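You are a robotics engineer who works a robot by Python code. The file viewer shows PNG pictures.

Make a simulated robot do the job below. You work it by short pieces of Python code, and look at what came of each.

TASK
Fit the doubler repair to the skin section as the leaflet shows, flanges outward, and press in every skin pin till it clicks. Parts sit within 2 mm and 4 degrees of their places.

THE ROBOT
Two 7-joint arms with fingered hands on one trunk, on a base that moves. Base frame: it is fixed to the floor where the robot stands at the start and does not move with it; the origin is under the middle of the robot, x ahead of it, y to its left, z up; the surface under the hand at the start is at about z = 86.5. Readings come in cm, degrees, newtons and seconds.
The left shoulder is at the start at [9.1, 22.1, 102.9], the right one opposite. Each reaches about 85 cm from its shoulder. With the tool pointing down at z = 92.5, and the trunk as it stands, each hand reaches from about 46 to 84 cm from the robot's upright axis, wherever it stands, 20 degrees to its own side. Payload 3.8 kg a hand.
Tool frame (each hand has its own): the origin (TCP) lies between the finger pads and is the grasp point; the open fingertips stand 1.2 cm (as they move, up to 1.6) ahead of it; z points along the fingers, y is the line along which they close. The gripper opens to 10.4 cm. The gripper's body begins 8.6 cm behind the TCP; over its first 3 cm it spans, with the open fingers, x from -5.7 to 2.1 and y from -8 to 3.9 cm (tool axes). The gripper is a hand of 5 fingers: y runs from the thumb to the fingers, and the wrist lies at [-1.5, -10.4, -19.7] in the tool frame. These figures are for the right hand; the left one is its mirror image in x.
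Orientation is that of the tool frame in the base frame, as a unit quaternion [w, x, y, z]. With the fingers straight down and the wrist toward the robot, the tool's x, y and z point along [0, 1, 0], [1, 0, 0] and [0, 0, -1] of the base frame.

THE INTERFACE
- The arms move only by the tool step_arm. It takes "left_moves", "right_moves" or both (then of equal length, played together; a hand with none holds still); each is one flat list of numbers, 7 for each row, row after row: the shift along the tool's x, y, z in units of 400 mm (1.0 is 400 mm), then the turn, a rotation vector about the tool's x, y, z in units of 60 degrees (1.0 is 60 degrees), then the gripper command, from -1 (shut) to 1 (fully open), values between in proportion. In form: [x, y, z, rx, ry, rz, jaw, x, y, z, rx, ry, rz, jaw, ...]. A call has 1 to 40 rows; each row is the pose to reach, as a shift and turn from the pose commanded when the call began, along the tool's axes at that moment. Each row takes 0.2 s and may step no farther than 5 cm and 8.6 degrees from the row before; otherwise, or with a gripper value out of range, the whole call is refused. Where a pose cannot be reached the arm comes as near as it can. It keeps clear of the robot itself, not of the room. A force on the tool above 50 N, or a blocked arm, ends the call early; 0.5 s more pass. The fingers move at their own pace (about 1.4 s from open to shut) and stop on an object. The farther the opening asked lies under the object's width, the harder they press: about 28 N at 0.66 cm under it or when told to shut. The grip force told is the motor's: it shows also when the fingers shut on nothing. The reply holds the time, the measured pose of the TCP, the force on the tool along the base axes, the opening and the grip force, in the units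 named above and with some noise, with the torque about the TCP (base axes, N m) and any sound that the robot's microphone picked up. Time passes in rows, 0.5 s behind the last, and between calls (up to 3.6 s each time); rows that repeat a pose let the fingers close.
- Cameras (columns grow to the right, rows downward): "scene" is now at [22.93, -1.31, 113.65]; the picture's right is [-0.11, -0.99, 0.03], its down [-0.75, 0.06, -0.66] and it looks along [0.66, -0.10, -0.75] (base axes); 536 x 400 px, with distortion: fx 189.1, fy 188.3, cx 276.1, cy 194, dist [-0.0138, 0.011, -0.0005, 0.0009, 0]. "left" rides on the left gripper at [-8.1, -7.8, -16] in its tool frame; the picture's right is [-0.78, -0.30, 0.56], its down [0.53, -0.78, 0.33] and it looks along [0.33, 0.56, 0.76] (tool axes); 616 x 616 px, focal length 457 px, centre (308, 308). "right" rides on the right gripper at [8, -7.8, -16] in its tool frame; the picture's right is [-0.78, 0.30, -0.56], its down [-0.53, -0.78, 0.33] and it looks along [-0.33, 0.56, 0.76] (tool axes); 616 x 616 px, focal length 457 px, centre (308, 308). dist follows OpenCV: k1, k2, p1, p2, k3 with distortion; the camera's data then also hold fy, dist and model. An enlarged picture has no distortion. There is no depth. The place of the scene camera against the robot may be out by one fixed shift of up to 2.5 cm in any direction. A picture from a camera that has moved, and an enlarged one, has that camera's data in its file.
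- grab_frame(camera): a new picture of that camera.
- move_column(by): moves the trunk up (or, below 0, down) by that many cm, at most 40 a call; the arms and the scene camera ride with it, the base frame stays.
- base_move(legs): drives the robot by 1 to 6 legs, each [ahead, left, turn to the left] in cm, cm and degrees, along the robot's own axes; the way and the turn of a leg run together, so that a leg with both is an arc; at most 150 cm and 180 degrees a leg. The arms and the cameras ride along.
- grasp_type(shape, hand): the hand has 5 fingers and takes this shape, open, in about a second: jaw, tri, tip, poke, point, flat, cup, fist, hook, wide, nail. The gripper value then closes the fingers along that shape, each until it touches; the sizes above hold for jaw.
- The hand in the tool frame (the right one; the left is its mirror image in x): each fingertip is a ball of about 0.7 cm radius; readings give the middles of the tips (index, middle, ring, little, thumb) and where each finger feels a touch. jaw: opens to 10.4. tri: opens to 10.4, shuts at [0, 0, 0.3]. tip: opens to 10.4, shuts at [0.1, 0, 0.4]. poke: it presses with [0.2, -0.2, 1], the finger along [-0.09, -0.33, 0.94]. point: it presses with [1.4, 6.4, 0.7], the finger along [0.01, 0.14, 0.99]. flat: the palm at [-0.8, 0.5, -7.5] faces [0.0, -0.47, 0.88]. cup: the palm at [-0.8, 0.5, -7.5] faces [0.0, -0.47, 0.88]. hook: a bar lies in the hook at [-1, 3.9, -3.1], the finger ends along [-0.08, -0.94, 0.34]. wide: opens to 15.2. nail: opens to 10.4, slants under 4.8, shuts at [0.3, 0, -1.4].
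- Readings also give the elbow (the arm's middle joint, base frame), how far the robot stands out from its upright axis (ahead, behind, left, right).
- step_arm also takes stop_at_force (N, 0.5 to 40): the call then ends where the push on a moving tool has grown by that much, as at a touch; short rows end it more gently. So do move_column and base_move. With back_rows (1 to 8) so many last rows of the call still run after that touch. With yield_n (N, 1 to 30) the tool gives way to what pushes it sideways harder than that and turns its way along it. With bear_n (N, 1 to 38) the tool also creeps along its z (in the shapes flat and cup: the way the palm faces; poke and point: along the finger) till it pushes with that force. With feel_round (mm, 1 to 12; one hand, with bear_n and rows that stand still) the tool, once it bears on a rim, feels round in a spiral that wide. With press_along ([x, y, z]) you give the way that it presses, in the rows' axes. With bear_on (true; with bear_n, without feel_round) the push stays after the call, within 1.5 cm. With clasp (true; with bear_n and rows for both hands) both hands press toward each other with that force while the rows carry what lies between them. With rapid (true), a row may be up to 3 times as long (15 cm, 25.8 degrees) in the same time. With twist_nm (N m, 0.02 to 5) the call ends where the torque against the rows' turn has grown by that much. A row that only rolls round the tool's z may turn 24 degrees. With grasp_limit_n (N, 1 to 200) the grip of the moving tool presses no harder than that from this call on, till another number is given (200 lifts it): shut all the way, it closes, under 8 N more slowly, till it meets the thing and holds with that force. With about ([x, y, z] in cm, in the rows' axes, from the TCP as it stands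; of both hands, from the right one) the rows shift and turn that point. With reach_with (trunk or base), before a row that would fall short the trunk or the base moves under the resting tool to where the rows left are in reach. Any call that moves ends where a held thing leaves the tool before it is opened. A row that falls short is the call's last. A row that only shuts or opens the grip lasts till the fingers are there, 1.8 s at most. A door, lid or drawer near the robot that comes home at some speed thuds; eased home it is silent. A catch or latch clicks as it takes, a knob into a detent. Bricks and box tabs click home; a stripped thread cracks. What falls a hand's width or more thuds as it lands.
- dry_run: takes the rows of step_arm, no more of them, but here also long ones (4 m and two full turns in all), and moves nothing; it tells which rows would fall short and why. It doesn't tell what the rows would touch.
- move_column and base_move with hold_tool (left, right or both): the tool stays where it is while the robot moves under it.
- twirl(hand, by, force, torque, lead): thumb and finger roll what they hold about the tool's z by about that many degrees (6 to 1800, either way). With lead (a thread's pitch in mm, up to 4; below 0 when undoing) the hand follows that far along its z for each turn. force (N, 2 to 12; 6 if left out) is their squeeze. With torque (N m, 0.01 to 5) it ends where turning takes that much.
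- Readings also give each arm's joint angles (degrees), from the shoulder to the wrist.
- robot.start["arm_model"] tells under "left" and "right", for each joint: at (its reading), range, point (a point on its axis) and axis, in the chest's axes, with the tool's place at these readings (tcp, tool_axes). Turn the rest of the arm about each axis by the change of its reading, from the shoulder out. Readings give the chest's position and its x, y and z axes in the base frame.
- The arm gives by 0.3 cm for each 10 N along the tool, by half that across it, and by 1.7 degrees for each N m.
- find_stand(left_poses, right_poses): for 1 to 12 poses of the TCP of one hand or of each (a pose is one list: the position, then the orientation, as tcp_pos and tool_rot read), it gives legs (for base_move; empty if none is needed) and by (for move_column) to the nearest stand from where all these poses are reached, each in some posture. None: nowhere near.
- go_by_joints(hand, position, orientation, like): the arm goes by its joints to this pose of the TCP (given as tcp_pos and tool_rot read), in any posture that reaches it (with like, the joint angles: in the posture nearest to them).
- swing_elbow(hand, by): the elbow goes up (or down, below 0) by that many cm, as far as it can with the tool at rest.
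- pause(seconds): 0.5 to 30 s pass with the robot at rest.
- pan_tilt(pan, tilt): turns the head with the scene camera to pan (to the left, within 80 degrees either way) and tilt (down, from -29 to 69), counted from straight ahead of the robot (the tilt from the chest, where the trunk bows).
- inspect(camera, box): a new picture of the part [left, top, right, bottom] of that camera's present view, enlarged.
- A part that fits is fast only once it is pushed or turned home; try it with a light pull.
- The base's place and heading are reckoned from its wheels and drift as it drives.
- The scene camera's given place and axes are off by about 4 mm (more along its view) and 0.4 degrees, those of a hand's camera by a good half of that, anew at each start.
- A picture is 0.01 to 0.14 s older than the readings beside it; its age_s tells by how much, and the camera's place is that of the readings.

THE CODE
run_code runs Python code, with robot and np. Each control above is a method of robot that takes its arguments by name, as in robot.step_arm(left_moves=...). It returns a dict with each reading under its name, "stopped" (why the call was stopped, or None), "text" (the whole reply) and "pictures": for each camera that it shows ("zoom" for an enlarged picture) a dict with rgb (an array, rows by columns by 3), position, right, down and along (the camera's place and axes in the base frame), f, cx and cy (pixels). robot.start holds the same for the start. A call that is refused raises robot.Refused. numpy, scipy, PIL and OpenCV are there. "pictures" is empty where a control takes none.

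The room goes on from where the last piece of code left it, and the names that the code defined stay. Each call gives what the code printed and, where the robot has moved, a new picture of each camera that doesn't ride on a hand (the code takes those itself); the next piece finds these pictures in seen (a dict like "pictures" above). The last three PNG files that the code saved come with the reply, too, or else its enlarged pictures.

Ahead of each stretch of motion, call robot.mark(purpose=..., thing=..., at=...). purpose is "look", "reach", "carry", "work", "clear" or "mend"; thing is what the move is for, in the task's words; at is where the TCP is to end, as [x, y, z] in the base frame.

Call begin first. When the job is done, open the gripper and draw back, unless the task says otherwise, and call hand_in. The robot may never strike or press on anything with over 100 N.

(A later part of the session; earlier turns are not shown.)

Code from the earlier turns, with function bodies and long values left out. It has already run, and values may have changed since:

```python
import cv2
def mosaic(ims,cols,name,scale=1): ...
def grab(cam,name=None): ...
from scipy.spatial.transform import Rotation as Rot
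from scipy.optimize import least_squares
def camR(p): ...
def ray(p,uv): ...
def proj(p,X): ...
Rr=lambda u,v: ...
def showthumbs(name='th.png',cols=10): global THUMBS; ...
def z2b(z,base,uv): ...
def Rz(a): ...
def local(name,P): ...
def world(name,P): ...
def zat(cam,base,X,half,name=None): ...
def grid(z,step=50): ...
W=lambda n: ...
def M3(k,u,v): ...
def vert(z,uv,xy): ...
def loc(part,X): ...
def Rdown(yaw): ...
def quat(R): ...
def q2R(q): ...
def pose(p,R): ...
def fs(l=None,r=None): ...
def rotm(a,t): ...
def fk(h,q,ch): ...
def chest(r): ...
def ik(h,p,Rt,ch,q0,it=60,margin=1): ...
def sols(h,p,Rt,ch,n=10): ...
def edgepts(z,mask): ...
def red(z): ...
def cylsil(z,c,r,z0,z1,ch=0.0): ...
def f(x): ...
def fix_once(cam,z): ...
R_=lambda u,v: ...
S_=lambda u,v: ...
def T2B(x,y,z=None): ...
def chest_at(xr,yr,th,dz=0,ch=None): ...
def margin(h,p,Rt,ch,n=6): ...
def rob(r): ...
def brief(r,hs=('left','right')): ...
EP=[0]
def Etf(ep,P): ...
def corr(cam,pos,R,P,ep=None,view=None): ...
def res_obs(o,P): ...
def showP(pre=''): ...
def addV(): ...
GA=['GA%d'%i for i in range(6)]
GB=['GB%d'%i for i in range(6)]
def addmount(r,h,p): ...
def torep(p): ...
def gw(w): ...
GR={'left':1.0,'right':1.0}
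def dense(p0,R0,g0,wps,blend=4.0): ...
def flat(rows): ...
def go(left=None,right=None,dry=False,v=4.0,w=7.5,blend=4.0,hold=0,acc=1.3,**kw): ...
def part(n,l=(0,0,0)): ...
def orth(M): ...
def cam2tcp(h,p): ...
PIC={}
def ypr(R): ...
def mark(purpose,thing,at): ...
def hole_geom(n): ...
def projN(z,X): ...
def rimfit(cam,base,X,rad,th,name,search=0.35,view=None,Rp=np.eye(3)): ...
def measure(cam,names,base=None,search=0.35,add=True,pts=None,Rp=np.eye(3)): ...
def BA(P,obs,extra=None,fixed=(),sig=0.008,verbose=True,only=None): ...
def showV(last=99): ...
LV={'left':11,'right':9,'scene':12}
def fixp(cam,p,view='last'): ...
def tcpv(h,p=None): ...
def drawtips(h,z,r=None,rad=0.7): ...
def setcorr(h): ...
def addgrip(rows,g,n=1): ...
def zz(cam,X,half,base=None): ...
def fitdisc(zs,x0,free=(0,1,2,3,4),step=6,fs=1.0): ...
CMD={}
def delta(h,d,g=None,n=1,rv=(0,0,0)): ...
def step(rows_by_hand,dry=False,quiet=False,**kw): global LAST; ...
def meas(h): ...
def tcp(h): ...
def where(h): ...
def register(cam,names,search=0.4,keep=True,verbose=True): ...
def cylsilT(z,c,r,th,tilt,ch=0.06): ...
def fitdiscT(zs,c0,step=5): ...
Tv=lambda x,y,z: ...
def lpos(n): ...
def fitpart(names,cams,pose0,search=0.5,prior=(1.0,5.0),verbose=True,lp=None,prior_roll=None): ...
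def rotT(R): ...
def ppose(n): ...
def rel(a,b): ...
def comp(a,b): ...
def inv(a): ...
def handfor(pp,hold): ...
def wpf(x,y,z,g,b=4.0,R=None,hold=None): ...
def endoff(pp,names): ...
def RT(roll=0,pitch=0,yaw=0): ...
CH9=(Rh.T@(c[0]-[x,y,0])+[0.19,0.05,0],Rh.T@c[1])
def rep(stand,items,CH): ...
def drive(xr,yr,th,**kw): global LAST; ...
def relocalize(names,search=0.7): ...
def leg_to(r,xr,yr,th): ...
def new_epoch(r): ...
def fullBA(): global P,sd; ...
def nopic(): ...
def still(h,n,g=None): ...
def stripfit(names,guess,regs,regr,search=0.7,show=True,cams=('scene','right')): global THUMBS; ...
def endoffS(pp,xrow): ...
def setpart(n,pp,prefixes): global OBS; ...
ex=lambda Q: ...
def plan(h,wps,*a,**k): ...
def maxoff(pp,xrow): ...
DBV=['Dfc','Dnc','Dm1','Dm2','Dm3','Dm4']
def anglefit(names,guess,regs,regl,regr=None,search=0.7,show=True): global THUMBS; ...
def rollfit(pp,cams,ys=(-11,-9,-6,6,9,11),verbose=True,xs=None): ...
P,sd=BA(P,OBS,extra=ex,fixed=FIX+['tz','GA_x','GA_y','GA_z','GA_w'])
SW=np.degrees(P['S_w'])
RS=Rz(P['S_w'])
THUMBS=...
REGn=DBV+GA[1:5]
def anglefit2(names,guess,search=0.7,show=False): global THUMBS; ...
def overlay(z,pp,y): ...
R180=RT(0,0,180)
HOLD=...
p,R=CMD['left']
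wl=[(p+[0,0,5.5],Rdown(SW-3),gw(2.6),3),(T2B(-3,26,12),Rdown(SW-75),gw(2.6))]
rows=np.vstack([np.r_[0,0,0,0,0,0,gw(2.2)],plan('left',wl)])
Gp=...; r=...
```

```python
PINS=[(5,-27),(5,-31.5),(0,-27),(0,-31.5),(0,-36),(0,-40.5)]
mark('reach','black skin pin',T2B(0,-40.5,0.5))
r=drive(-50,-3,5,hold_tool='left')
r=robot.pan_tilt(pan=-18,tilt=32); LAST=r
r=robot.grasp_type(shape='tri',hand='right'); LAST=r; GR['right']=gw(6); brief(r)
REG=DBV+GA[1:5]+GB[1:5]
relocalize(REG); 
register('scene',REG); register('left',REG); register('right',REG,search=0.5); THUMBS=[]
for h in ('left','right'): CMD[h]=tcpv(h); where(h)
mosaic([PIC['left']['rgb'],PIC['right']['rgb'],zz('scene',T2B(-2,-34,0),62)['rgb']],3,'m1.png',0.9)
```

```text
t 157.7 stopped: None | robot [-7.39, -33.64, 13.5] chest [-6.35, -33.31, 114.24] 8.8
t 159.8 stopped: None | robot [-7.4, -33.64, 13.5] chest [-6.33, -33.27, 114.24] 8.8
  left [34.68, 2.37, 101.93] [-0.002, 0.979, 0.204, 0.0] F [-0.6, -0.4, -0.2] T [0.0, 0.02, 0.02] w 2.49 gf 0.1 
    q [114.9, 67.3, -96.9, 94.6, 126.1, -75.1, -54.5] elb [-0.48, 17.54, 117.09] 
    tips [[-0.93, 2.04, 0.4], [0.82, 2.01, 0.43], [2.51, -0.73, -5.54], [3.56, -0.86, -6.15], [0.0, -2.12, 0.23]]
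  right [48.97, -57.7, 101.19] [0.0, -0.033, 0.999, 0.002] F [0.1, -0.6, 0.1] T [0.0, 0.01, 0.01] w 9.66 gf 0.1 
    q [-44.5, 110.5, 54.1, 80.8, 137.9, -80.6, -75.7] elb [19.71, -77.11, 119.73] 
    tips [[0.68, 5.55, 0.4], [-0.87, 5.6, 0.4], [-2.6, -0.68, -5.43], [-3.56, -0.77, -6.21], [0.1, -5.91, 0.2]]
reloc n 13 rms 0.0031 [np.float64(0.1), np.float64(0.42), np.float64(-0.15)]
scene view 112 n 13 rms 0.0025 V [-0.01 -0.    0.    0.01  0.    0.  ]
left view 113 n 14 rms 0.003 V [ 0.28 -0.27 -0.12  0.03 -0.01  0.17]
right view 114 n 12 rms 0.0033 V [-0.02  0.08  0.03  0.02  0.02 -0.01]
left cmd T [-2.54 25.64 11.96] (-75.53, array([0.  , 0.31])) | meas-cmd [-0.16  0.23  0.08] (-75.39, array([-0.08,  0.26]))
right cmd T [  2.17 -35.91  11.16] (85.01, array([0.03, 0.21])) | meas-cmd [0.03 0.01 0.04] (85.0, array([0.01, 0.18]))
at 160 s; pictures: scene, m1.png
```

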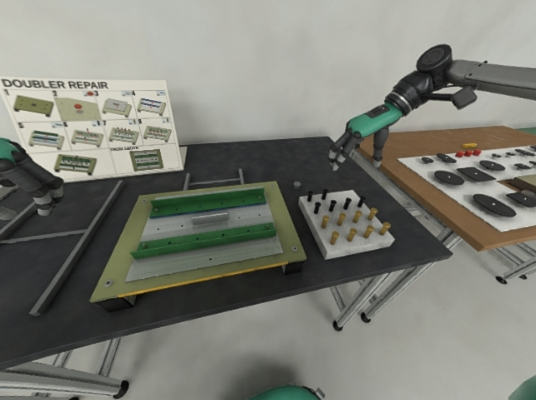

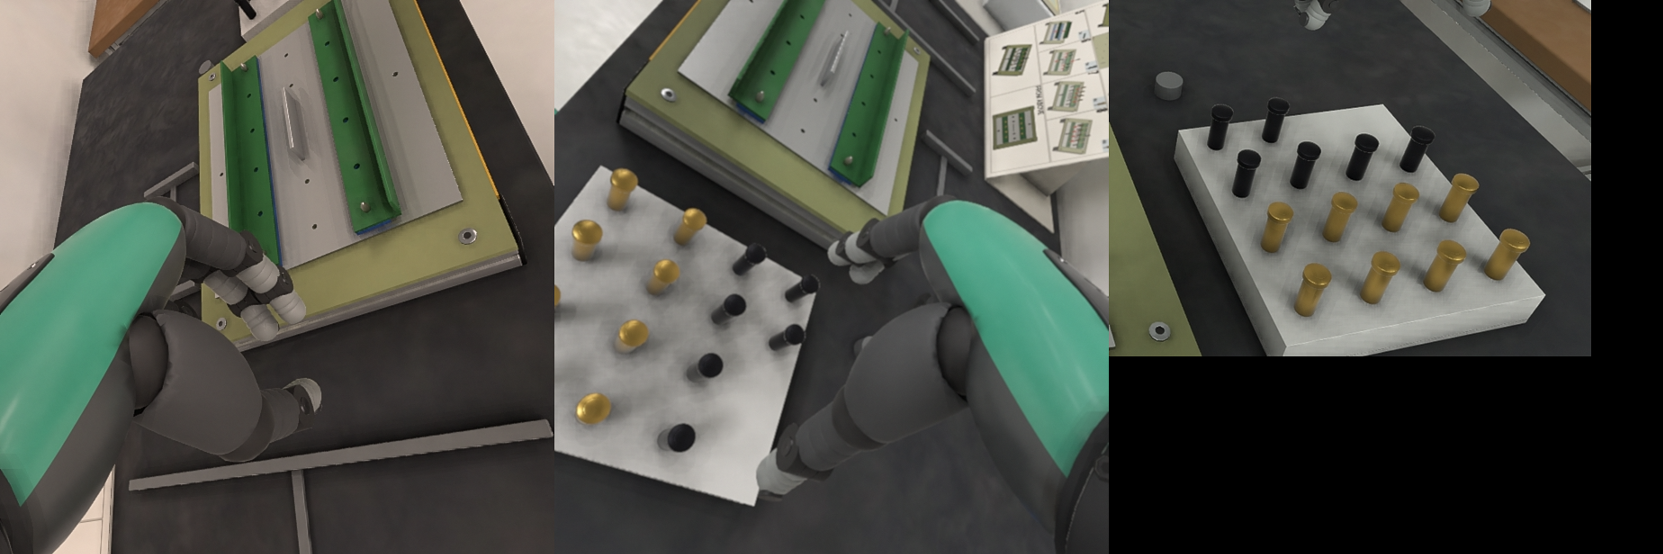

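```python
PROF={'body':[(0.55,0),(0.6,0.05),(0.6,2.9)],'head':[(0.8,2.9),(0.8,3.3),(0.5,3.5),(0.05,3.55)]}
def frame_from(a):
    a=np.array(a,float)/np.linalg.norm(a); x=np.cross([0,1,0],a); x/=np.linalg.norm(x); return np.array([x,np.cross(a,x),a]).T
def prof_pts(prof,n=72):
    a=np.linspace(0,2*np.pi,n,endpoint=False); return np.vstack([np.c_[r*np.cos(a),r*np.sin(a),np.full(n,z)] for r,z in prof])
def sil(z,pp,profs,step=4.0):
    """outline samples: local 3d points, image points, outward normals"""
    H=[];out=[]
    for k,pf in profs.items():
        Lp=prof_pts(pf); uv=projN(z,pp[0]+Lp@pp[1].T); idx=cv2.convexHull(uv.astype(np.float32),returnPoints=False)[:,0]; H.append((k,Lp[idx],uv[idx]))
    for i,(k,Lp,uv) in enumerate(H):
        c=uv.mean(0); e=np.roll(uv,-1,0)-uv; l=np.linalg.norm(e,axis=1); s=np.r_[0,np.cumsum(l)]
        for t in np.arange(0,s[-1],step):
            j=min(np.searchsorted(s,t,side='right')-1,len(l)-1); f=(t-s[j])/max(l[j],1e-9); q=uv[j]+e[j]*f; n=np.array([e[j][1],-e[j][0]])/max(l[j],1e-9)
            if n@(q-c)<0: n=-n
            if any(cv2.pointPolygonTest(h[2].astype(np.float32),(float(q[0]),float(q[1])),True)>-1 for m,h in enumerate(H) if m!=i): continue
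            out.append((Lp[j]+(Lp[(j+1)%len(l)]-Lp[j])*f,q,n,k))
    return np.array([o[0] for o in out]),np.array([o[1] for o in out]),np.array([o[2] for o in out]),np.array([o[3] for o in out])
def drawpin(z,pp,profs,col=(255,0,0)):
    im=z['rgb'].copy()
    for q in sil(z,pp,profs,5)[1]: cv2.circle(im,(int(q[0]),int(q[1])),0 if im.shape[0]<0 else 1,col,-1)
    return im
ZBK=-2.02
ims=[]
for xy in [(0,-40.5),(-10,-27),(0,-27)]:
    pp=(T2B(xy[0],xy[1],ZBK),np.eye(3))
    ims.append(drawpin(zat('scene',PIC['scene'],pp[0]+[0,0,1.8],11),pp,PROF))
for xy in [(0,-40.5),(-10,-27),(0,-27)]:
    pp=(T2B(xy[0],xy[1],ZBK),np.eye(3))
    ims.append(drawpin(zat('right',PIC['right'],pp[0]+[0,0,1.8],40),pp,PROF)[:536,:536])
mosaic(ims,3,'m1.png',1.0)
```

```text
at 160 s; pictures: m1.png
```

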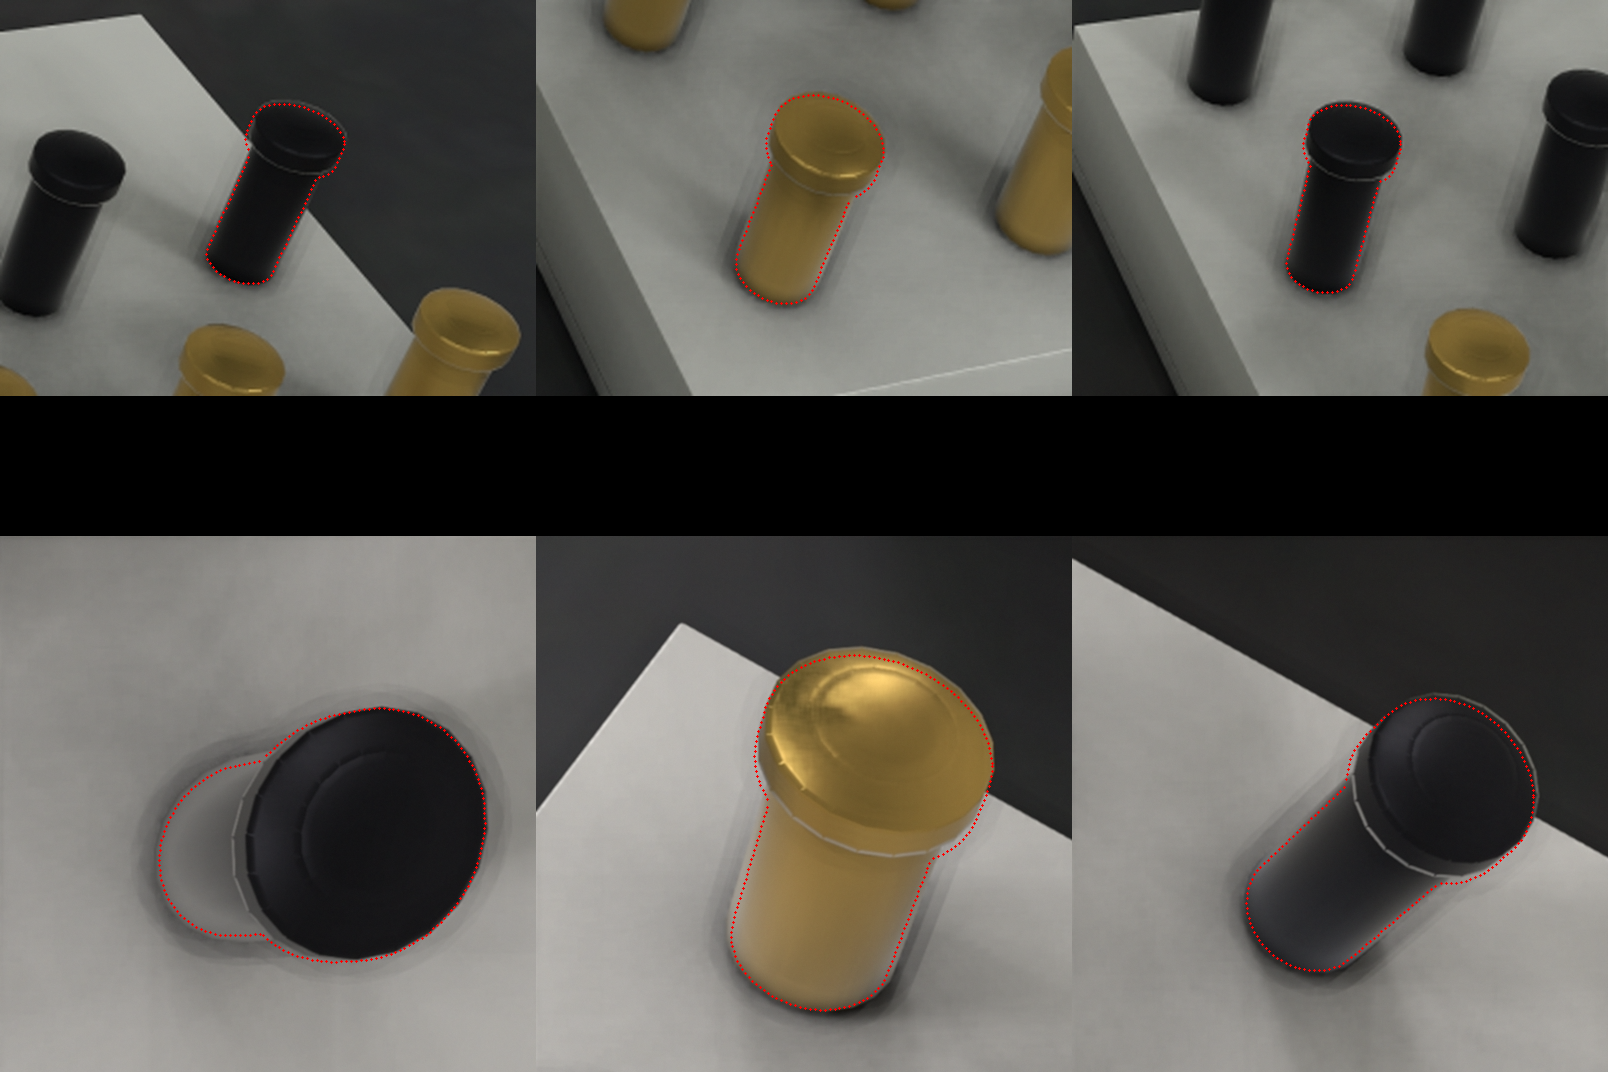

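```python
PROF={'body':[(0.57,0),(0.62,0.05),(0.62,3.0)],'head':[(0.79,3.0),(0.79,3.38),(0.5,3.55),(0.05,3.6)]}
def pin_pick_pose(xy,yaw,dz=0):
    R=Rdown(SW+yaw); return T2B(xy[0],xy[1],ZBK+2.66+dz)-R@[0,0.2,0],R
tp,Rp=pin_pick_pose((0,-40.5),60)
wr=[(tp+[0,0,5],Rp,gw(2.7),3),(tp+[0,0,2.6],Rp,gw(2.7))]
mark('reach','black skin pin',tp)
r=go(right=wr,v=2.5,w=6,hold=1)
def fitpin(pp,cams,profs,free=5,search=(0.4,0.2,0.1),half=2.8,cen=1.5,verbose=True,zs=None,prior=(0.5,8.0),gmin=1.5):
    """edge fit of a pin; pp=(foot of body, R). returns pose, views"""
    if zs is None:
        zs=[]
        for cam in cams:
            X=pp[0]+pp[1]@[0,0,cen]; bf=fixp(cam,PIC[cam]); c=camR(bf).T@(X-bf['position']); H,Wd=PIC[cam]['rgb'].shape[:2]
            if c[2]<3: continue
            u,v=proj(bf,X)
            if not(10<u<Wd-10 and 10<v<H-10): continue
            z=zat(cam,PIC[cam],X,int(bf['f']*half/c[2]*(1.35 if cam=='scene' else 1))+1); z['cam']=cam; zs.append(z)
    G=[]
    for z in zs:
        im=cv2.GaussianBlur(z['rgb'].astype(np.float32),(0,0),1.5); G.append((cv2.Sobel(im,cv2.CV_32F,1,0)/8,cv2.Sobel(im,cv2.CV_32F,0,1)/8))
    p0,R0=pp; x=np.zeros(5)
    def un(x): R=Rot.from_rotvec(np.radians([x[3],x[4],0])).as_matrix()@R0; return p0+R0@[0,0,cen]+x[:3]-R@[0,0,cen],R
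    pw=np.array([prior[0]]*3+[prior[1]]*2)
    for sr in search:
        D=[]
        for z,(gx,gy) in zip(zs,G):
            cur=un(x); k=z['f']/np.dot(cur[0]-z['position'],z['along']); Lp,q,n,kk=sil(z,cur,profs,step=0.07*k)
            s=np.arange(-sr*k,sr*k,0.5); Q=(q[:,None]+s[None,:,None]*n[:,None]-0.5).astype(np.float32)
            g=np.linalg.norm(cv2.remap(gx,Q[...,0],Q[...,1],cv2.INTER_LINEAR)*n[:,None,0,None]+cv2.remap(gy,Q[...,0],Q[...,1],cv2.INTER_LINEAR)*n[:,None,1,None],axis=2)
            j=np.argmax(g*np.exp(-0.5*(s/(sr*k*0.9))**2),1); gm=g[np.arange(len(j)),j]; ok=(gm>gmin)&(j>0)&(j<len(s)-1)
            D.append((z,Lp[ok],(q+s[j][:,None]*n)[ok],n[ok],k,len(q)))
        def f(x):
            p,R=un(x); return np.concatenate([((projN(z,p+Lp@R.T)-t)*n).sum(1)/k/0.015 for z,Lp,t,n,k,_ in D if len(Lp)]+[x/pw*3])
        x=least_squares(f,x,loss='cauchy',f_scale=max(1,sr*0.25/0.015)).x
    p,R=un(x); inl={z.get('cam'):round(float((np.abs(((projN(z,p+Lp@R.T)-t)*n).sum(1)/k)<0.03).sum()/N),2) if len(Lp) else 0 for z,Lp,t,n,k,N in D}
    if verbose: print('pin foot T',loc('S',p),'lean(T)',np.degrees((RS.T@R[:,2])[:2]).round(1),'inl',inl)
    return (p,R),zs,inl
register('scene',REG,keep=False); register('right',REG,keep=False); THUMBS=[]
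pv,Rv=tcpv('right'); print('vis-cmd',RS.T@(pv-CMD['right'][0]))
pp,zs,_=fitpin((T2B(0,-40.5,ZBK),np.eye(3)),['scene','right'],PROF)
print('pin in tool',Rv.T@(pp[0]-pv))
mosaic([drawpin(z,pp,PROF) for z in zs]+[drawtips('right',zat('right',PIC['right'],pv,120))],3,'m1.png',0.9)
```

```text
t 161.9 stopped: None | robot [-7.39, -33.63, 13.5] chest [-6.34, -33.28, 114.24] 8.8
  right [47.5, -62.81, 93.22] [-0.002, 0.184, 0.983, -0.003] F [-0.4, -0.1, -0.3] T [-0.01, -0.02, 0.01] w 2.71 gf 0.1 
    q [-40.9, 92.8, 47.4, 94.1, 121.7, -65.0, -56.7] elb [13.09, -81.16, 114.61] 
    tips [[0.91, 1.91, 0.45], [-0.9, 2.0, 0.43], [-2.53, -0.82, -5.49], [-3.56, -0.77, -6.21], [0.03, -2.13, 0.31]]
  > right joints allow a turn about the tool's z of: [210.0, -130.0]
scene view 115 n 13 rms 0.0027 V [ 0.01  0.01 -0.01  0.   -0.    0.  ]
right view 116 n 0 rms None V [0. 0. 0. 0. 0. 0.]
vis-cmd [-0.17  0.08 -0.03]
pin foot T [ -0.08 -40.42  -1.97] lean(T) [-0.4  0.2] inl {'scene': 0.81, 'right': 0.34}
pin in tool [-0.09  0.27  5.18]
at 162 s; pictures: scene, m1.png
```

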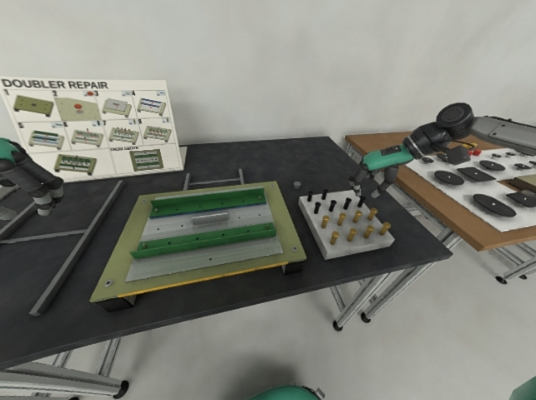

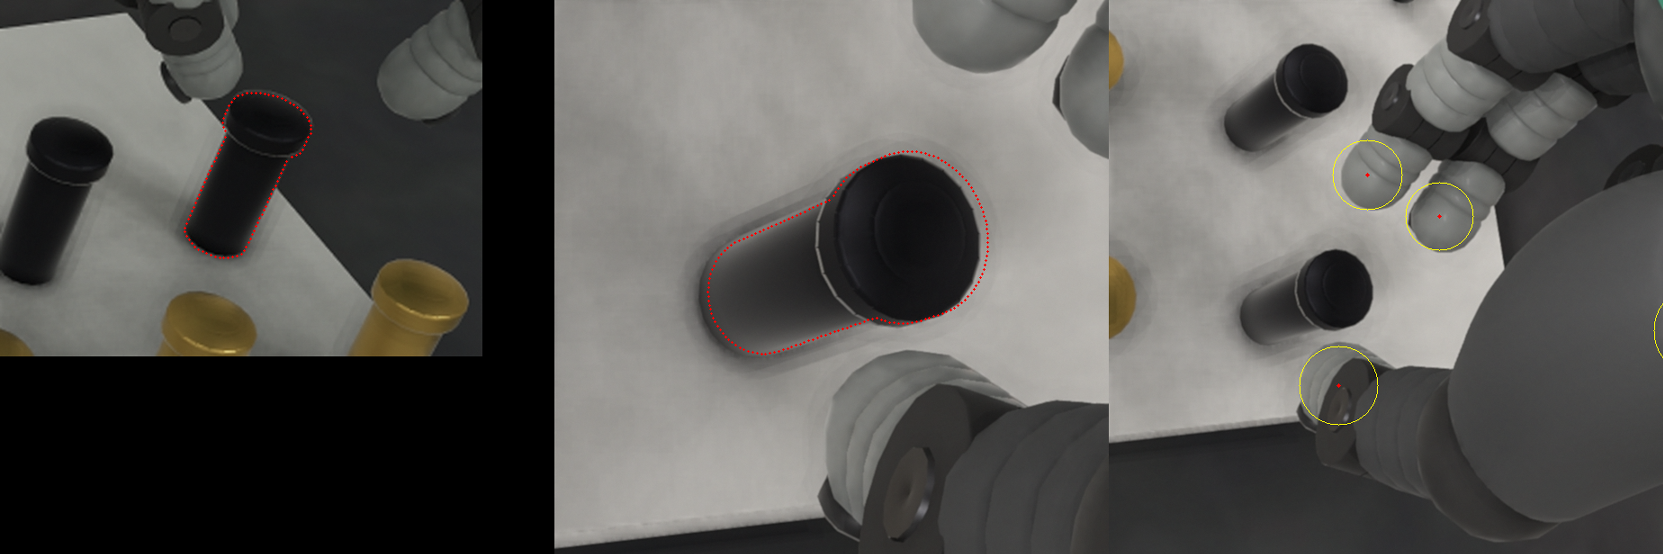

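```python
rows=plan('right',[(tp,Rp,gw(2.4))],v=1.3); rows=addgrip(rows,-1,2)
r=step({'right':rows},grasp_limit_n=12)
HOLD=rel(CMD['right'],(T2B(0,-40.5,ZBK),np.eye(3)))
mark('carry','black skin pin',T2B(0,11.5,3))
r=go(right=[(tp+[0,0,3.0],Rp,-1)],v=1.0,hold=1)
register('scene',REG,keep=False); PIC['right']=grab('right'); LV['right']=None; THUMBS=[]
pp,zs,_=fitpin(comp(CMD['right'],HOLD),['scene'],PROF,half=3.2,cen=1.0,prior=(0.2,8))
mosaic([drawpin(zs[0],pp,PROF),zs[0]['rgb'],drawpin(zat('right',PIC['right'],pp[0]+[0,0,1],90),pp,PROF)],3,'m1.png',1.0)
```

```text
t 164.5 stopped: None | robot [-7.39, -33.64, 13.5] chest [-6.33, -33.27, 114.24] 8.8
  right [47.49, -62.85, 90.72] [-0.001, 0.183, 0.983, -0.003] F [0.7, 1.0, 0.2] T [0.01, 0.0, 0.04] w 0.44 gf 8.4 
    q [-42.9, 93.3, 45.1, 93.8, 122.8, -61.3, -59.2] elb [13.67, -81.16, 114.27] 
    tips [[0.99, 0.85, 0.43], [-0.89, 0.88, 0.38], [-2.55, -0.75, -5.83], [-3.62, -0.89, -6.47], [-0.03, -0.99, 0.28]]
  > left_mean force: [0.16, 0.05, 0.24]
  > right_mean force: [0.03, 0.66, 0.67]
  > right_touch: [[0.66, 0.52, 0.44], [-0.57, 0.52, 0.39], -, -, [0.12, -0.48, 0.21]]
  > right joints allow a turn about the tool's z of: [210.0, -130.0]
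t 165.6 stopped: None | robot [-7.4, -33.64, 13.5] chest [-6.33, -33.28, 114.24] 8.8
  right [47.67, -62.76, 93.67] [-0.001, 0.183, 0.983, -0.003] F [1.0, 0.1, 0.4] T [-0.01, 0.02, 0.0] w 0.41 gf 8.0 
    q [-39.7, 92.9, 46.7, 94.3, 121.7, -65.3, -56.3] elb [13.51, -81.04, 114.44] 
    tips [[0.89, 0.9, 0.55], [-0.77, 0.76, 0.29], [-2.43, -0.49, -6.52], [-3.71, -0.51, -7.07], [0.03, -1.08, 0.3]]
  > right_touch: [[0.59, 0.52, 0.51], [-0.5, 0.42, 0.33], -, -, [0.11, -0.44, 0.3]]
  > right joints allow a turn about the tool's z of: [210.0, -130.0]
scene view 117 n 13 rms 0.0031 V [-0.01 -0.   -0.01  0.    0.   -0.  ]
pin foot T [ -0.03 -40.57   0.83] lean(T) [-2.   3.9] inl {'scene': 0.67}
at 166 s; pictures: scene, m1.png
```

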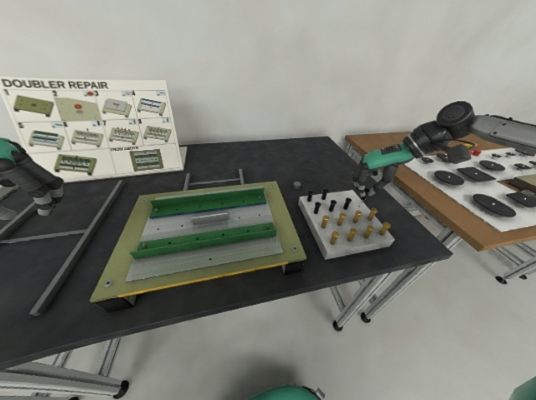

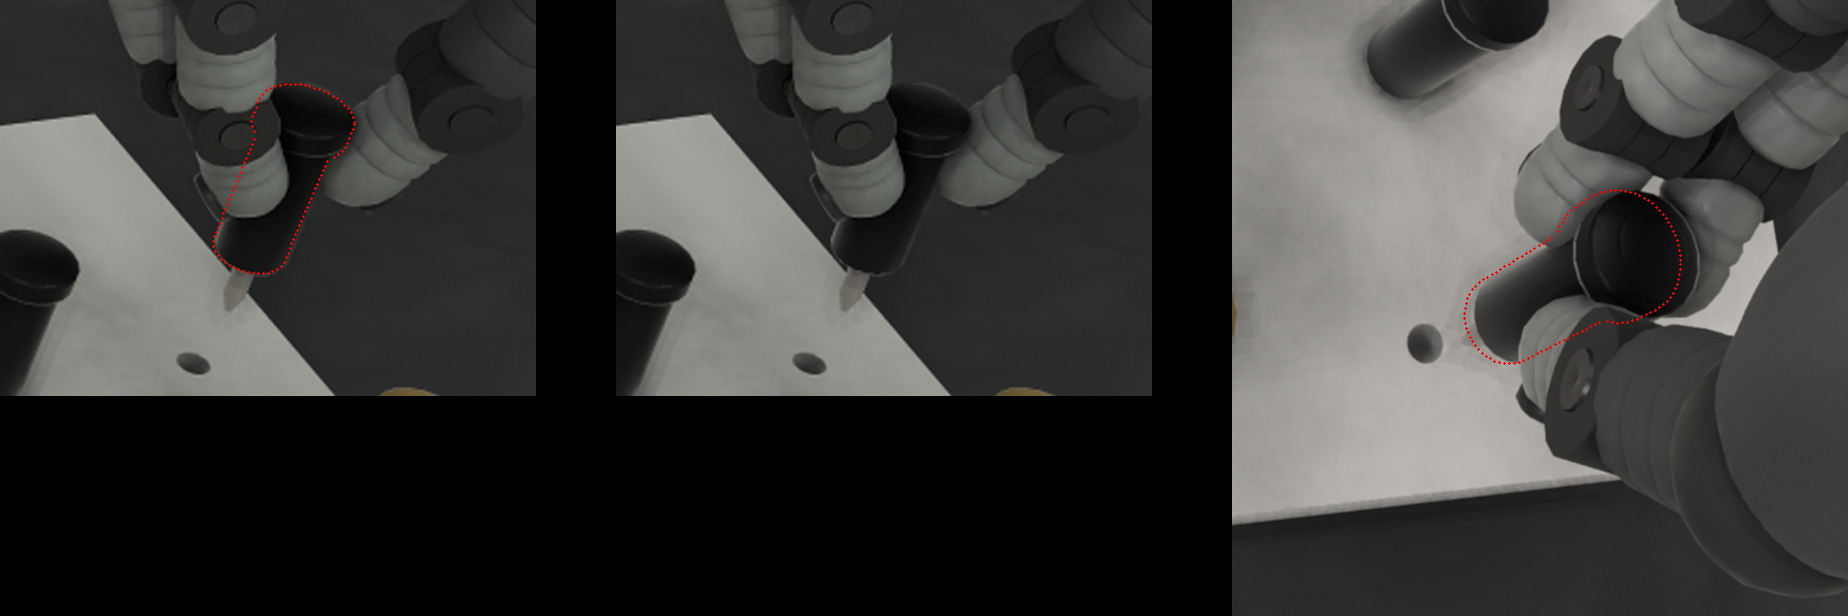

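```python
def along_axis(z,uv,pp):
    o,d=ray(z,uv); a=pp[1][:,2]; A=np.array([a,-d]).T; t=np.linalg.lstsq(A,o-pp[0],rcond=None)[0]; return t[0],np.linalg.norm(pp[0]+a*t[0]-o-d*t[1])
print(along_axis(zs[0],(227,307),pp),along_axis(zs[0],(233,292),pp), 'dia',23/zs[0]['f']*np.dot(pp[0]-zs[0]['position'],zs[0]['along']))
HOLD=rel(CMD['right'],pp); print(HOLD[0],HOLD[1][:,2])
def upright(hold,yaw,foot):
    """hand pose that holds the pin upright with its foot at a place"""
    R0=Rdown(SW+yaw); a=R0@hold[1][:,2]; v=np.cross(a,[0,0,1]); s=np.linalg.norm(v)
    R=(rotm(v/s,np.arcsin(s)) if s>1e-9 else np.eye(3))@R0
    return foot-R@hold[0],R
p,R=CMD['right']
hp,hR=upright(HOLD,60,T2B(0,11.5,2.4))
wr=[(np.r_[p[:2],P['S_z']+8.0],R,-1,3),(np.r_[hp[:2],P['S_z']+8.0],hR,-1,2.5),(hp,hR,-1)]
r=go(right=wr,dry=True); nopic()
print('left hand T',loc('S',CMD['left'][0]))
```

```text
(np.float64(-1.4343812833657164), np.float64(0.03404553917296141)) (np.float64(-1.0386047753118857), np.float64(0.028595599055152826)) dia 0.42073875974553415
[-0.01  0.12  2.81] [ 0.07  0.04 -1.  ]
dry: right hand would fall short: row 14, 15, 16, 17, 18 (row 14: joint 1, 2 at its end (1 is at the shoulder); short by 1.5 cm and 0.0 degrees; another posture of the arm reaches the last pose; with reach_with the robot looks for a place from which the rows are in reach)
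right 
left hand T [-2.54 25.64 11.96]
at 166 s; pictures: scene, none.png
```

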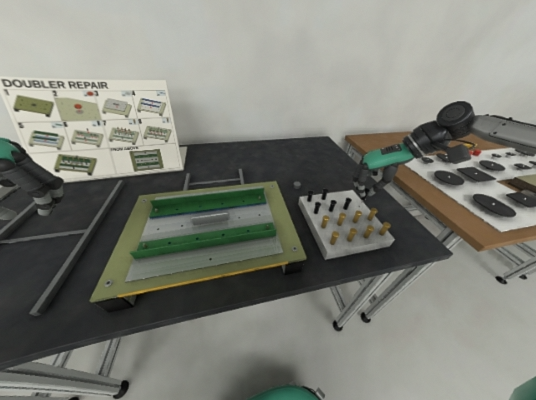

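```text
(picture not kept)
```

```python
ch=chest(LAST); Re,te=Etf(EP[0],P)
def repP(p,R): return Re.T@(p-te),Re.T@R
pa=np.r_[p[:2],P['S_z']+11]; qa,e,_=ik('right',*repP(pa,R),ch,LAST['right_joint angles']); print(qa,e)
for yy,zz_ in ((-30,11),(-15,10),(11.5,9)):
    pb=T2B(0,yy,zz_); qb,e,pts=ik('right',*repP(pb,hR),ch,[86,70,-78,100,100,-62,-20]); print(yy,qb,e,pts[3])
    for t in np.linspace(0,1,9):
        x,Rr_,pts,_=fk('right',qa+(qb-qa)*t,ch); print('    ',loc('S',Re@x+te).round(1),np.degrees(np.arccos(-Rr_[2,2])).round(0),loc('S',pts[3]).round(0))
```

```text
[-33.94  93.99  51.49  92.67 121.76 -74.49 -51.42] 0.01859194561699671
-30 [ 90.3   81.   -70.35 102.62 116.15 -70.31 -34.66] 0.0006320195001576588 [ 16.35 -79.79 113.56]
code87:8: RuntimeWarning: invalid value encountered in arccos
  x,Rr_,pts,_=fk('right',qa+(qb-qa)*t,ch); print('    ',loc('S',Re@x+te).round(1),np.degrees(np.arccos(-Rr_[2,2])).round(0),loc('S',pts[3]).round(0))
     [ -0.1 -40.7  11. ] nan [-36. -54.  26.]
     [ -0.6 -41.1  10.9] 0.0 [-37. -54.  25.]
     [ -0.9 -40.8  10.5] 2.0 [-38. -54.  25.]
     [ -1.  -39.9  10.2] 4.0 [-38. -54.  24.]
     [ -0.9 -38.3   9.9] 5.0 [-37. -54.  23.]
     [ -0.6 -36.3   9.8] 6.0 [-37. -54.  23.]
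     [ -0.4 -34.1  10. ] 7.0 [-36. -54.  22.]
     [ -0.1 -31.9  10.4] 6.0 [-34. -53.  23.]
     [ -0. -30.  11.] 4.0 [-33. -53.  24.]
-15 [ 92.2   65.09 -73.44 110.85 101.64 -62.66 -10.36] 0.0007189032658532224 [ 22.91 -75.03 112.79]
     [ -0.1 -40.7  11. ] nan [-36. -54.  26.]
     [ -0.8 -41.1  10. ] 2.0 [-38. -54.  24.]
     [ -0.9 -40.    8.8] 5.0 [-38. -54.  23.]
     [ -0.6 -37.3   7.7] 8.0 [-38. -54.  21.]
     [  0.1 -33.2   7.3] 11.0 [-36. -53.  19.]
     [  0.7 -28.4   7.5] 12.0 [-34. -53.  19.]
     [  0.9 -23.2   8.2] 12.0 [-31. -52.  19.]
     [  0.6 -18.6   9.2] 9.0 [-28. -51.  20.]
     [ -0. -15.  10.] 4.0 [-26. -49.  23.]
11.5 [ 96.58  20.91 -80.41  92.27  80.27 -60.09  18.38] 0.0010377541101994608 [ 31.92 -54.81 113.07]
     [ -0.1 -40.7  11. ] nan [-36. -54.  26.]
     [ -1.1 -43.8   7.6] 6.0 [-39. -54.  22.]
     [ -0.7 -42.2   3.5] 15.0 [-39. -54.  17.]
     [  1.4 -36.1   0.5] 24.0 [-37. -52.  13.]
     [  4.  -26.5  -0.1] 30.0 [-32. -49.  10.]
     [  5.5 -15.    2. ] 32.0 [-27. -45.   9.]
     [ 4.9 -3.8  5.2] 28.0 [-21. -40.  12.]
     [2.4 5.5 8. ] 19.0 [-17. -36.  17.]
     [-0.  11.5  9. ] 4.0 [-14. -31.  23.]
at 166 s; pictures: none, as the robot has not moved
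```

```python
mark('carry','black skin pin',hp)
pa=np.r_[p[:2],P['S_z']+10.5]
r=go(right=[(pa,R,-1)],v=3,quiet=True)
pb=T2B(0,-30,10.5); qb,e,pts=ik('right',*repP(pb,hR),ch,[86,70,-78,100,100,-62,-20]); a,b=repP(pb,hR)
r=robot.go_by_joints(hand='right',position=[float(x) for x in a],orientation=[float(x) for x in quat(b)],like=[float(x) for x in qb]); LAST=r; brief(r,['right'])
CMD['right']=(pb,hR); where('right')
wr=[(np.r_[hp[:2],P['S_z']+8.5],hR,-1,2.5),(hp,hR,-1)]
r=go(right=wr,dry=True)
if r['text'].startswith('every row') and LAST.get('right_touch'):
    r=go(right=wr,hold=1)
    for c in ('scene','left','right'): register(c,REG,keep=False)
    THUMBS=[]
    PB=dict(PROF); PB['tip']=[(0.07,-1.45),(0.21,-1.05),(0.21,0)]
    pp,zs,_=fitpin(comp(CMD['right'],HOLD),['scene','left','right'],PB,half=3.0,cen=1.0)
    mosaic([drawpin(z,pp,PB) for z in zs],3,'m1.png',1.0)
```

```text
t 171.5 stopped: None | robot [-7.4, -33.64, 13.5] chest [-6.33, -33.28, 114.26] 8.8
  right [45.84, -52.3, 100.26] [-0.029, 0.185, 0.982, 0.024] F [-0.4, 0.1, -0.2] T [-0.01, -0.01, -0.01] w 0.27 gf 9.5 
    q [-15.2, 107.4, 23.6, 103.0, 134.7, -56.9, -44.7] elb [15.25, -79.1, 121.52] 
    tips [[1.03, 0.83, 0.39], [-0.97, 0.62, 0.44], [-2.48, -0.36, -6.58], [-3.71, -0.51, -7.07], [0.06, -0.98, 0.36]]
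  > right_touch: [[0.74, 0.47, 0.43], [-0.42, 0.47, 0.44], -, -, [0.11, -0.44, 0.3]]
right cmd T [ -0.  -30.   10.5] (59.92, array([-2.05,  3.94])) | meas-cmd [-0.01  0.   -0.14] (59.79, array([-2.1 ,  3.96]))
dry: right hand would fall short: row 11, 12, 13, 14, 15 (row 11: joint 1, 2 at its end (1 is at the shoulder); short by 2.0 cm and 0.0 degrees; another posture of the arm reaches the last pose; with reach_with the robot looks for a place from which the rows are in reach)
right
at 172 s; pictures: scene
```

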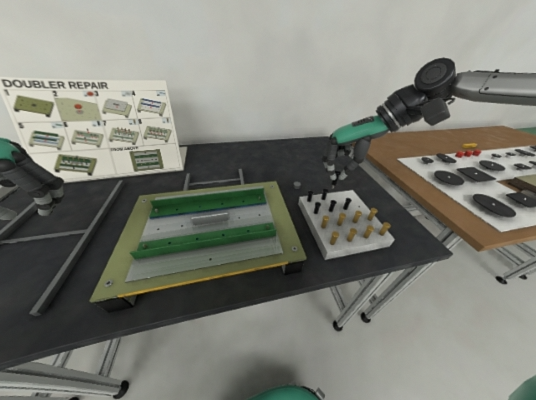

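```python
print(LAST['text'][-600:])
qa=np.array(LAST['right_joint angles']); ch=chest(LAST)
for yy,zz_ in ((-20,11),(-10,11),(0,11),(6,12),(11.5,12)):
  for q0 in ([86,70,-78,100,100,-62,-20],[120,60,-110,100,120,-62,-20]):
    pb=T2B(0,yy,zz_); qb,e,pts=ik('right',*repP(pb,hR),ch,q0)
    tr=[fk('right',qa+(qb-qa)*t,ch) for t in np.linspace(0,1,17)]
    print(yy,qb.round(),round(e,2),'min z',round(min(t[0][2] for t in tr)-P['S_z'],1),'max tilt',np.degrees(np.arccos(min(-t[1][2,2] for t in tr))).round())
# where does the present posture run out?
for yy in (-5,0,3,6.5):
    r=go(right=[(T2B(0,yy,8.5),hR,-1,2.5),(T2B(0,yy,4),hR,-1)],dry=True)
```

```text
i
right_fingertips: [[1.03, 0.83, 0.39], [-0.97, 0.62, 0.44], [-2.48, -0.36, -6.58], [-3.71, -0.51, -7.07], [0.06, -0.98, 0.36]]
right_touch: [[0.74, 0.47, 0.43], [-0.42, 0.47, 0.44], -, -, [0.11, -0.44, 0.3]]
right_joint angles: [-15.2, 107.4, 23.6, 103.0, 134.7, -56.9, -44.7]
right_elbow: [15.25, -79.1, 121.52]
trunk travel left (down, up): [-21.5, 24.1]
robot x, y, heading: [-7.4, -33.64, 13.5]
stands out: [56.0, 39.0, 54.5, 56.7]
chest position: [-6.33, -33.28, 114.26]
chest axes: [[0.9614, 0.2288, -0.1526], [-0.2315, 0.9728, 0.0001], [0.1485, 0.0352, 0.9883]]
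head pan, tilt: [-18.0, 32.0]
-20 [ 92.  71. -72. 109. 107. -65. -18.] 0.0 min z 9.1 max tilt 13.0
-20 [ 124.   71. -108.  109.  117.  -57.  -22.] 0.01 min z 9.0 max tilt 17.0
-10 [ 94.  57. -74. 110.  97. -63.  -2.] 0.0 min z 7.7 max tilt 18.0
-10 [ 124.   57. -109.  110.  112.  -49.   -7.] 0.0 min z 8.5 max tilt 24.0
0 [ 96.  41. -77. 105.  88. -62.  10.] 0.0 min z 6.1 max tilt 24.0
0 [ 124.   40. -110.  105.  108.  -43.    7.] 0.0 min z 8.0 max tilt 33.0
6 [ 98.  30. -78.  99.  85. -63.  15.] 0.01 min z 5.5 max tilt 28.0
6 [ 125.   29. -109.   99.  108.  -42.   12.] 0.0 min z 7.9 max tilt 38.0
11.5 [ 99.  20. -79.  91.  83. -63.  18.] 0.0 min z 4.3 max tilt 33.0
11.5 [ 124.   19. -108.   91.  108.  -42.   15.] 0.0 min z 7.3 max tilt 43.0
dry: every row is in reach
right 
dry: every row is in reach
right 
dry: every row is in reach
right 
dry: right hand would fall short: row 11, 12, 13, 14 (row 11: joint 1, 2 at its end (1 is at the shoulder); short by 1.2 cm and 0.0 degrees; another posture of the arm reaches the last pose; with reach_with the robot looks for a place from which the rows are in reach)
right
at 172 s; pictures: scene
```

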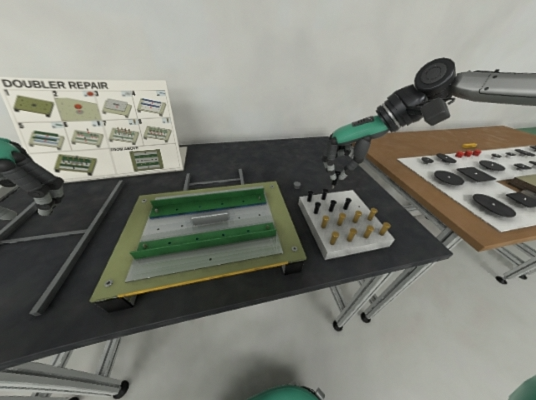

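```python
for yy in (5,7,9,11.5):
    for z_ in (11,13):
        q,e,_=ik('right',*repP(T2B(0,yy,z_),hR),ch,[-60,140,60,100,130,-40,0],it=150,margin=0); print(yy,z_,q.round(),round(e,2))
print(LAST['left_fingertips'],loc('S',CMD['left'][0]))
```

```text
5 11 [-66. 147.  82. 100.  97. -49.  14.] 0.07
5 13 [-66. 147.  86. 100.  98. -52.  14.] 0.1
7 11 [-66. 147.  82. 102.  95. -46.  17.] 1.41
7 13 [-66. 147.  85. 101.  96. -49.  16.] 1.42
9 11 [-66. 147.  81. 103.  93. -43.  19.] 2.78
9 13 [-66. 147.  84. 103.  94. -46.  19.] 2.77
11.5 11 [-66. 147.  81. 105.  90. -39.  23.] 4.56
11.5 13 [-66. 147.  84. 104.  92. -42.  22.] 4.52
[[-0.93, 2.04, 0.4], [0.82, 2.01, 0.43], [2.51, -0.73, -5.54], [3.56, -0.86, -6.15], [0.0, -2.12, 0.23]] [-2.54 25.64 11.96]
at 172 s; pictures: none, as the robot has not moved
```

```python
r=go(right=[(T2B(0,-29,13),hR,-1)],v=3,quiet=True)
pb=T2B(0,8,13); qb,e,pts=ik('right',*repP(pb,hR),chest(LAST),[115,25,-100,95,100,-50,15]); a,b=repP(pb,hR); print(qb,e)
try:
    r=robot.go_by_joints(hand='right',position=[float(x) for x in a],orientation=[float(x) for x in quat(b)],like=[float(x) for x in qb]); LAST=r; brief(r,['right'])
    CMD['right']=(pb,hR); where('right')
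except robot.Refused as e: print('refused',e)
```

```text
[117.09  27.04 -98.12  95.68 100.24 -49.66  15.33] 0.0012116229455021357
refused it found no way there; nothing moved
at 173 s; pictures: scene
```

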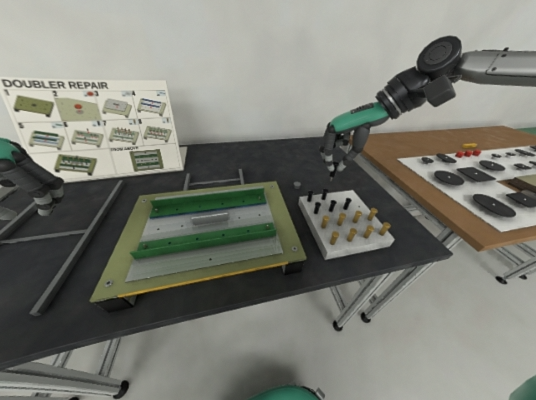

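```python
ch=chest(LAST); q0=np.array(LAST['right_joint angles']); print(q0)
def track(q,p0,R0,p1,R1,n=10):
    rv=Rot.from_matrix(R0.T@R1).as_rotvec()
    for t in np.linspace(0,1,n+1)[1:]:
        q,e,pts=ik('right',*repP(p0+(p1-p0)*t,R0@Rot.from_rotvec(rv*t).as_matrix()),ch,q)
    return q,e,pts
def selfmotion(q,p,R,steps=60):
    out=[]; prev=None
    for i in range(steps):
        x,Rr_,pts,axs=fk('right',q,ch); J=np.vstack([np.cross(axs,x-pts).T,20*axs.T]); n=np.linalg.svd(J)[2][-1]
        if prev is None:
            z1=fk('right',q+n,ch)[2][3][2]; n=n if z1<pts[3][2] else -n
        elif n@prev<0: n=-n
        prev=n; q,e,pts=ik('right',*repP(p,R),ch,q+n*6); out.append((q.copy(),pts[3][2]))
        if pts[3][2]<106: break
    return out
pc,Rc=CMD['right']
for xy in [(0,-29),(-5,-36),(-8,-38),(-10,-40)]:
    p1=T2B(*xy,12); q,e,pts=track(q0,pc,Rc,p1,Rc); print(xy,q.round(),pts[3].round())
    print('   ',[(int(a[0]),int(a[1]),int(z_)) for a,z_ in selfmotion(q,p1,Rc)[::4]])
```

```text
[-14.2 109.8  25.5 102.8 136.3 -58.2 -42.4]
(0, -29) [-15. 109.  25. 103. 136. -57. -43.] [ 15. -79. 122.]
    [(-17, 107, 121), (-31, 102, 118), (-46, 100, 117), (-62, 99, 115), (-65, 99, 115), (-65, 99, 115), (-65, 99, 115), (-65, 99, 115), (-65, 99, 115), (-65, 99, 115), (-65, 99, 115), (-65, 99, 115), (-65, 99, 115), (-65, 99, 115), (-65, 99, 115)]
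(-5, -36) [  2.  80.  25. 106. 114. -82. -38.] [ 11. -82. 110.]
    [(6, 78, 108)]
(-8, -38) [  0.  70.  36. 110. 108. -93. -37.] [ 10. -81. 105.]
    [(4, 67, 103)]
(-10, -40) [ -1.  65.  42. 110. 106. -99. -38.] [  9. -80. 103.]
    [(2, 62, 101)]
at 173 s; pictures: none, as the robot has not moved
```

```python
for via,yaw in [((-4,-34,9),60),((-6,-37,9),60),((-9,-40,9),60),((-12,-40,9),60),((-12,-30,9),60),((-12,-34,9),85),((-8,-40,8),85),((-14,-44,9),60)]:
    Rv_=Rz(np.radians(yaw-60))@hR
    wr=[(T2B(*via),Rv_,-1,3),(np.r_[hp[:2],P['S_z']+8.5],hR,-1,2.5),(hp,hR,-1)]
    rows=plan('right',wr); r=robot.dry_run(right_moves=flat(rows)); print(via,yaw,len(rows),r['text'][:150].split('\n')[0])
```

```text
(-4, -34, 9) 60 17 right hand would fall short: row 13, 14, 15, 16, 17 (row 13: joint 1, 2 at its end (1 is at the shoulder); short by 1.3 cm and 0.0 degrees; another po
(-6, -37, 9) 60 19 every row is in reach
(-9, -40, 9) 60 21 every row is in reach
(-12, -40, 9) 60 21 every row is in reach
(-12, -30, 9) 60 18 right hand would fall short: row 14, 15, 16, 17, 18 (row 14: joint 1, 2 at its end (1 is at the shoulder); short by 1.4 cm and 0.0 degrees; another po
(-12, -34, 9) 85 20 every row is in reach
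(-8, -40, 8) 85 21 every row is in reach
(-14, -44, 9) 60 24 every row is in reach
at 173 s; pictures: scene
```

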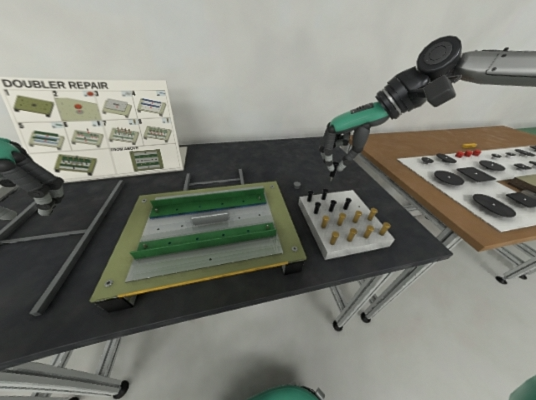

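```python
wr=[(T2B(-8,-39,9),hR,-1,3),(np.r_[hp[:2],P['S_z']+8.8],hR,-1,2.5),(hp,hR,-1)]
r=go(right=wr,dry=True)
if r['text'].startswith('every row'):
    r=go(right=wr,hold=1)
    for c in ('scene','left','right'): register(c,REG,keep=False)
    THUMBS=[]
    PB=dict(PROF); PB['tip']=[(0.07,-1.45),(0.21,-1.05),(0.21,0)]
    pp,zs,_=fitpin(comp(CMD['right'],HOLD),['scene','left','right'],PB,half=3.0,cen=1.0)
    mosaic([drawpin(z,pp,PB) for z in zs],3,'m1.png',1.0)
```

```text
dry: right hand would fall short: row 16, 17, 18, 19, 20 (row 16: joint 1, 2 at its end (1 is at the shoulder); short by 1.7 cm and 0.0 degrees; another posture of the arm reaches the last pose; with reach_with the robot looks for a place from which the rows are in reach)
right
at 173 s; pictures: scene
```

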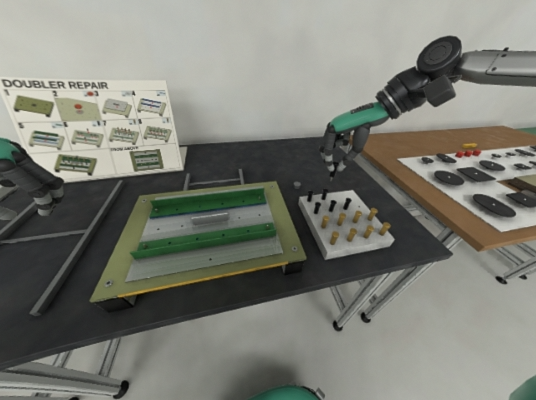

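```python
mark('mend','black skin pin',T2B(-9,-40,9))
r=go(right=[(T2B(-9,-40,9),hR,-1)],v=3)
wr=[(np.r_[hp[:2],P['S_z']+8.8],hR,-1,2.5),(hp,hR,-1)]
r=go(right=wr,dry=True)
```

```text
t 174.8 stopped: None | robot [-7.4, -33.64, 13.5] chest [-6.34, -33.28, 114.27] 8.8
  right [38.59, -63.53, 98.85] [-0.03, 0.183, 0.982, 0.027] F [-0.4, -0.5, -0.7] T [-0.02, 0.01, 0.01] w 0.31 gf 11.8 
    q [-4.3, 64.0, 39.5, 109.6, 104.3, -95.4, -41.1] elb [8.81, -80.35, 102.61] 
    tips [[0.92, 0.96, 0.4], [-0.9, 0.67, 0.25], [-2.48, -0.36, -6.58], [-3.71, -0.51, -7.07], [0.06, -0.92, 0.13]]
  > right_touch: [[0.55, 0.57, 0.35], [-0.46, 0.5, 0.33], -, -, [0.16, -0.42, 0.31]]
  > right joints allow a turn about the tool's z of: [220.0, -130.0]
dry: every row is in reach
right
at 175 s; pictures: scene
```

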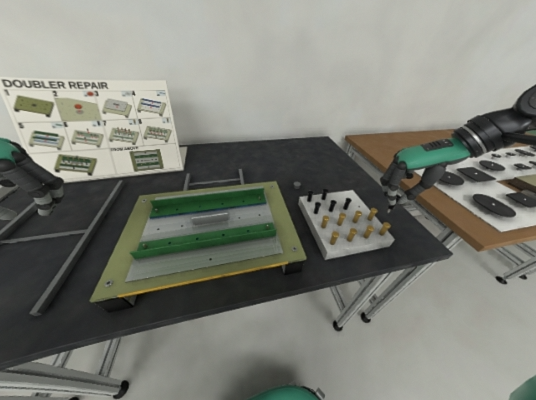

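```python
mark('carry','black skin pin',hp)
r=go(right=wr,hold=1)
for c in ('scene','left','right'): register(c,REG,keep=False)
THUMBS=[]
PB=dict(PROF); PB['tip']=[(0.07,-1.45),(0.21,-1.05),(0.21,0)]
pp,zs,_=fitpin(comp(CMD['right'],HOLD),['scene','left','right'],PB,half=3.0,cen=1.0)
mosaic([drawpin(z,pp,PB) for z in zs],3,'m1.png',1.0)
```

```text
t 179.3 stopped: None | robot [-7.4, -33.63, 13.5] chest [-6.35, -33.26, 114.29] 8.8
  right [39.69, -11.63, 94.96] [-0.029, 0.184, 0.982, 0.026] F [-0.3, -0.6, 0.4] T [0.02, 0.01, -0.02] w 0.28 gf 12.0 
    q [68.9, 12.4, -53.8, 93.1, 56.7, -77.4, 9.0] elb [28.65, -51.73, 100.69] 
    tips [[1.01, 0.8, 0.41], [-0.95, 0.66, 0.27], [-2.48, -0.36, -6.58], [-3.71, -0.51, -7.07], [-0.1, -0.98, 0.27]]
  > right_touch: [[0.63, 0.52, 0.35], [-0.5, 0.55, 0.43], -, -, [-0.01, -0.5, 0.28]]
  > right joints allow a turn about the tool's z of: [140.0, -90.0]
scene view 118 n 13 rms 0.003 V [-0.01  0.01 -0.01  0.   -0.    0.  ]
left view 119 n 10 rms 0.0024 V [ 0.27 -0.27 -0.1   0.02 -0.02  0.17]
right view 120 n 5 rms 0.0018 V [-0.1   0.09  0.06  0.04 -0.02  0.03]
pin foot T [-0.13 11.44  2.29] lean(T) [ 4.4 -1.2] inl {'scene': 0.58, 'left': 0.6, 'right': 0.67}
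at 179 s; pictures: scene, m1.png
```

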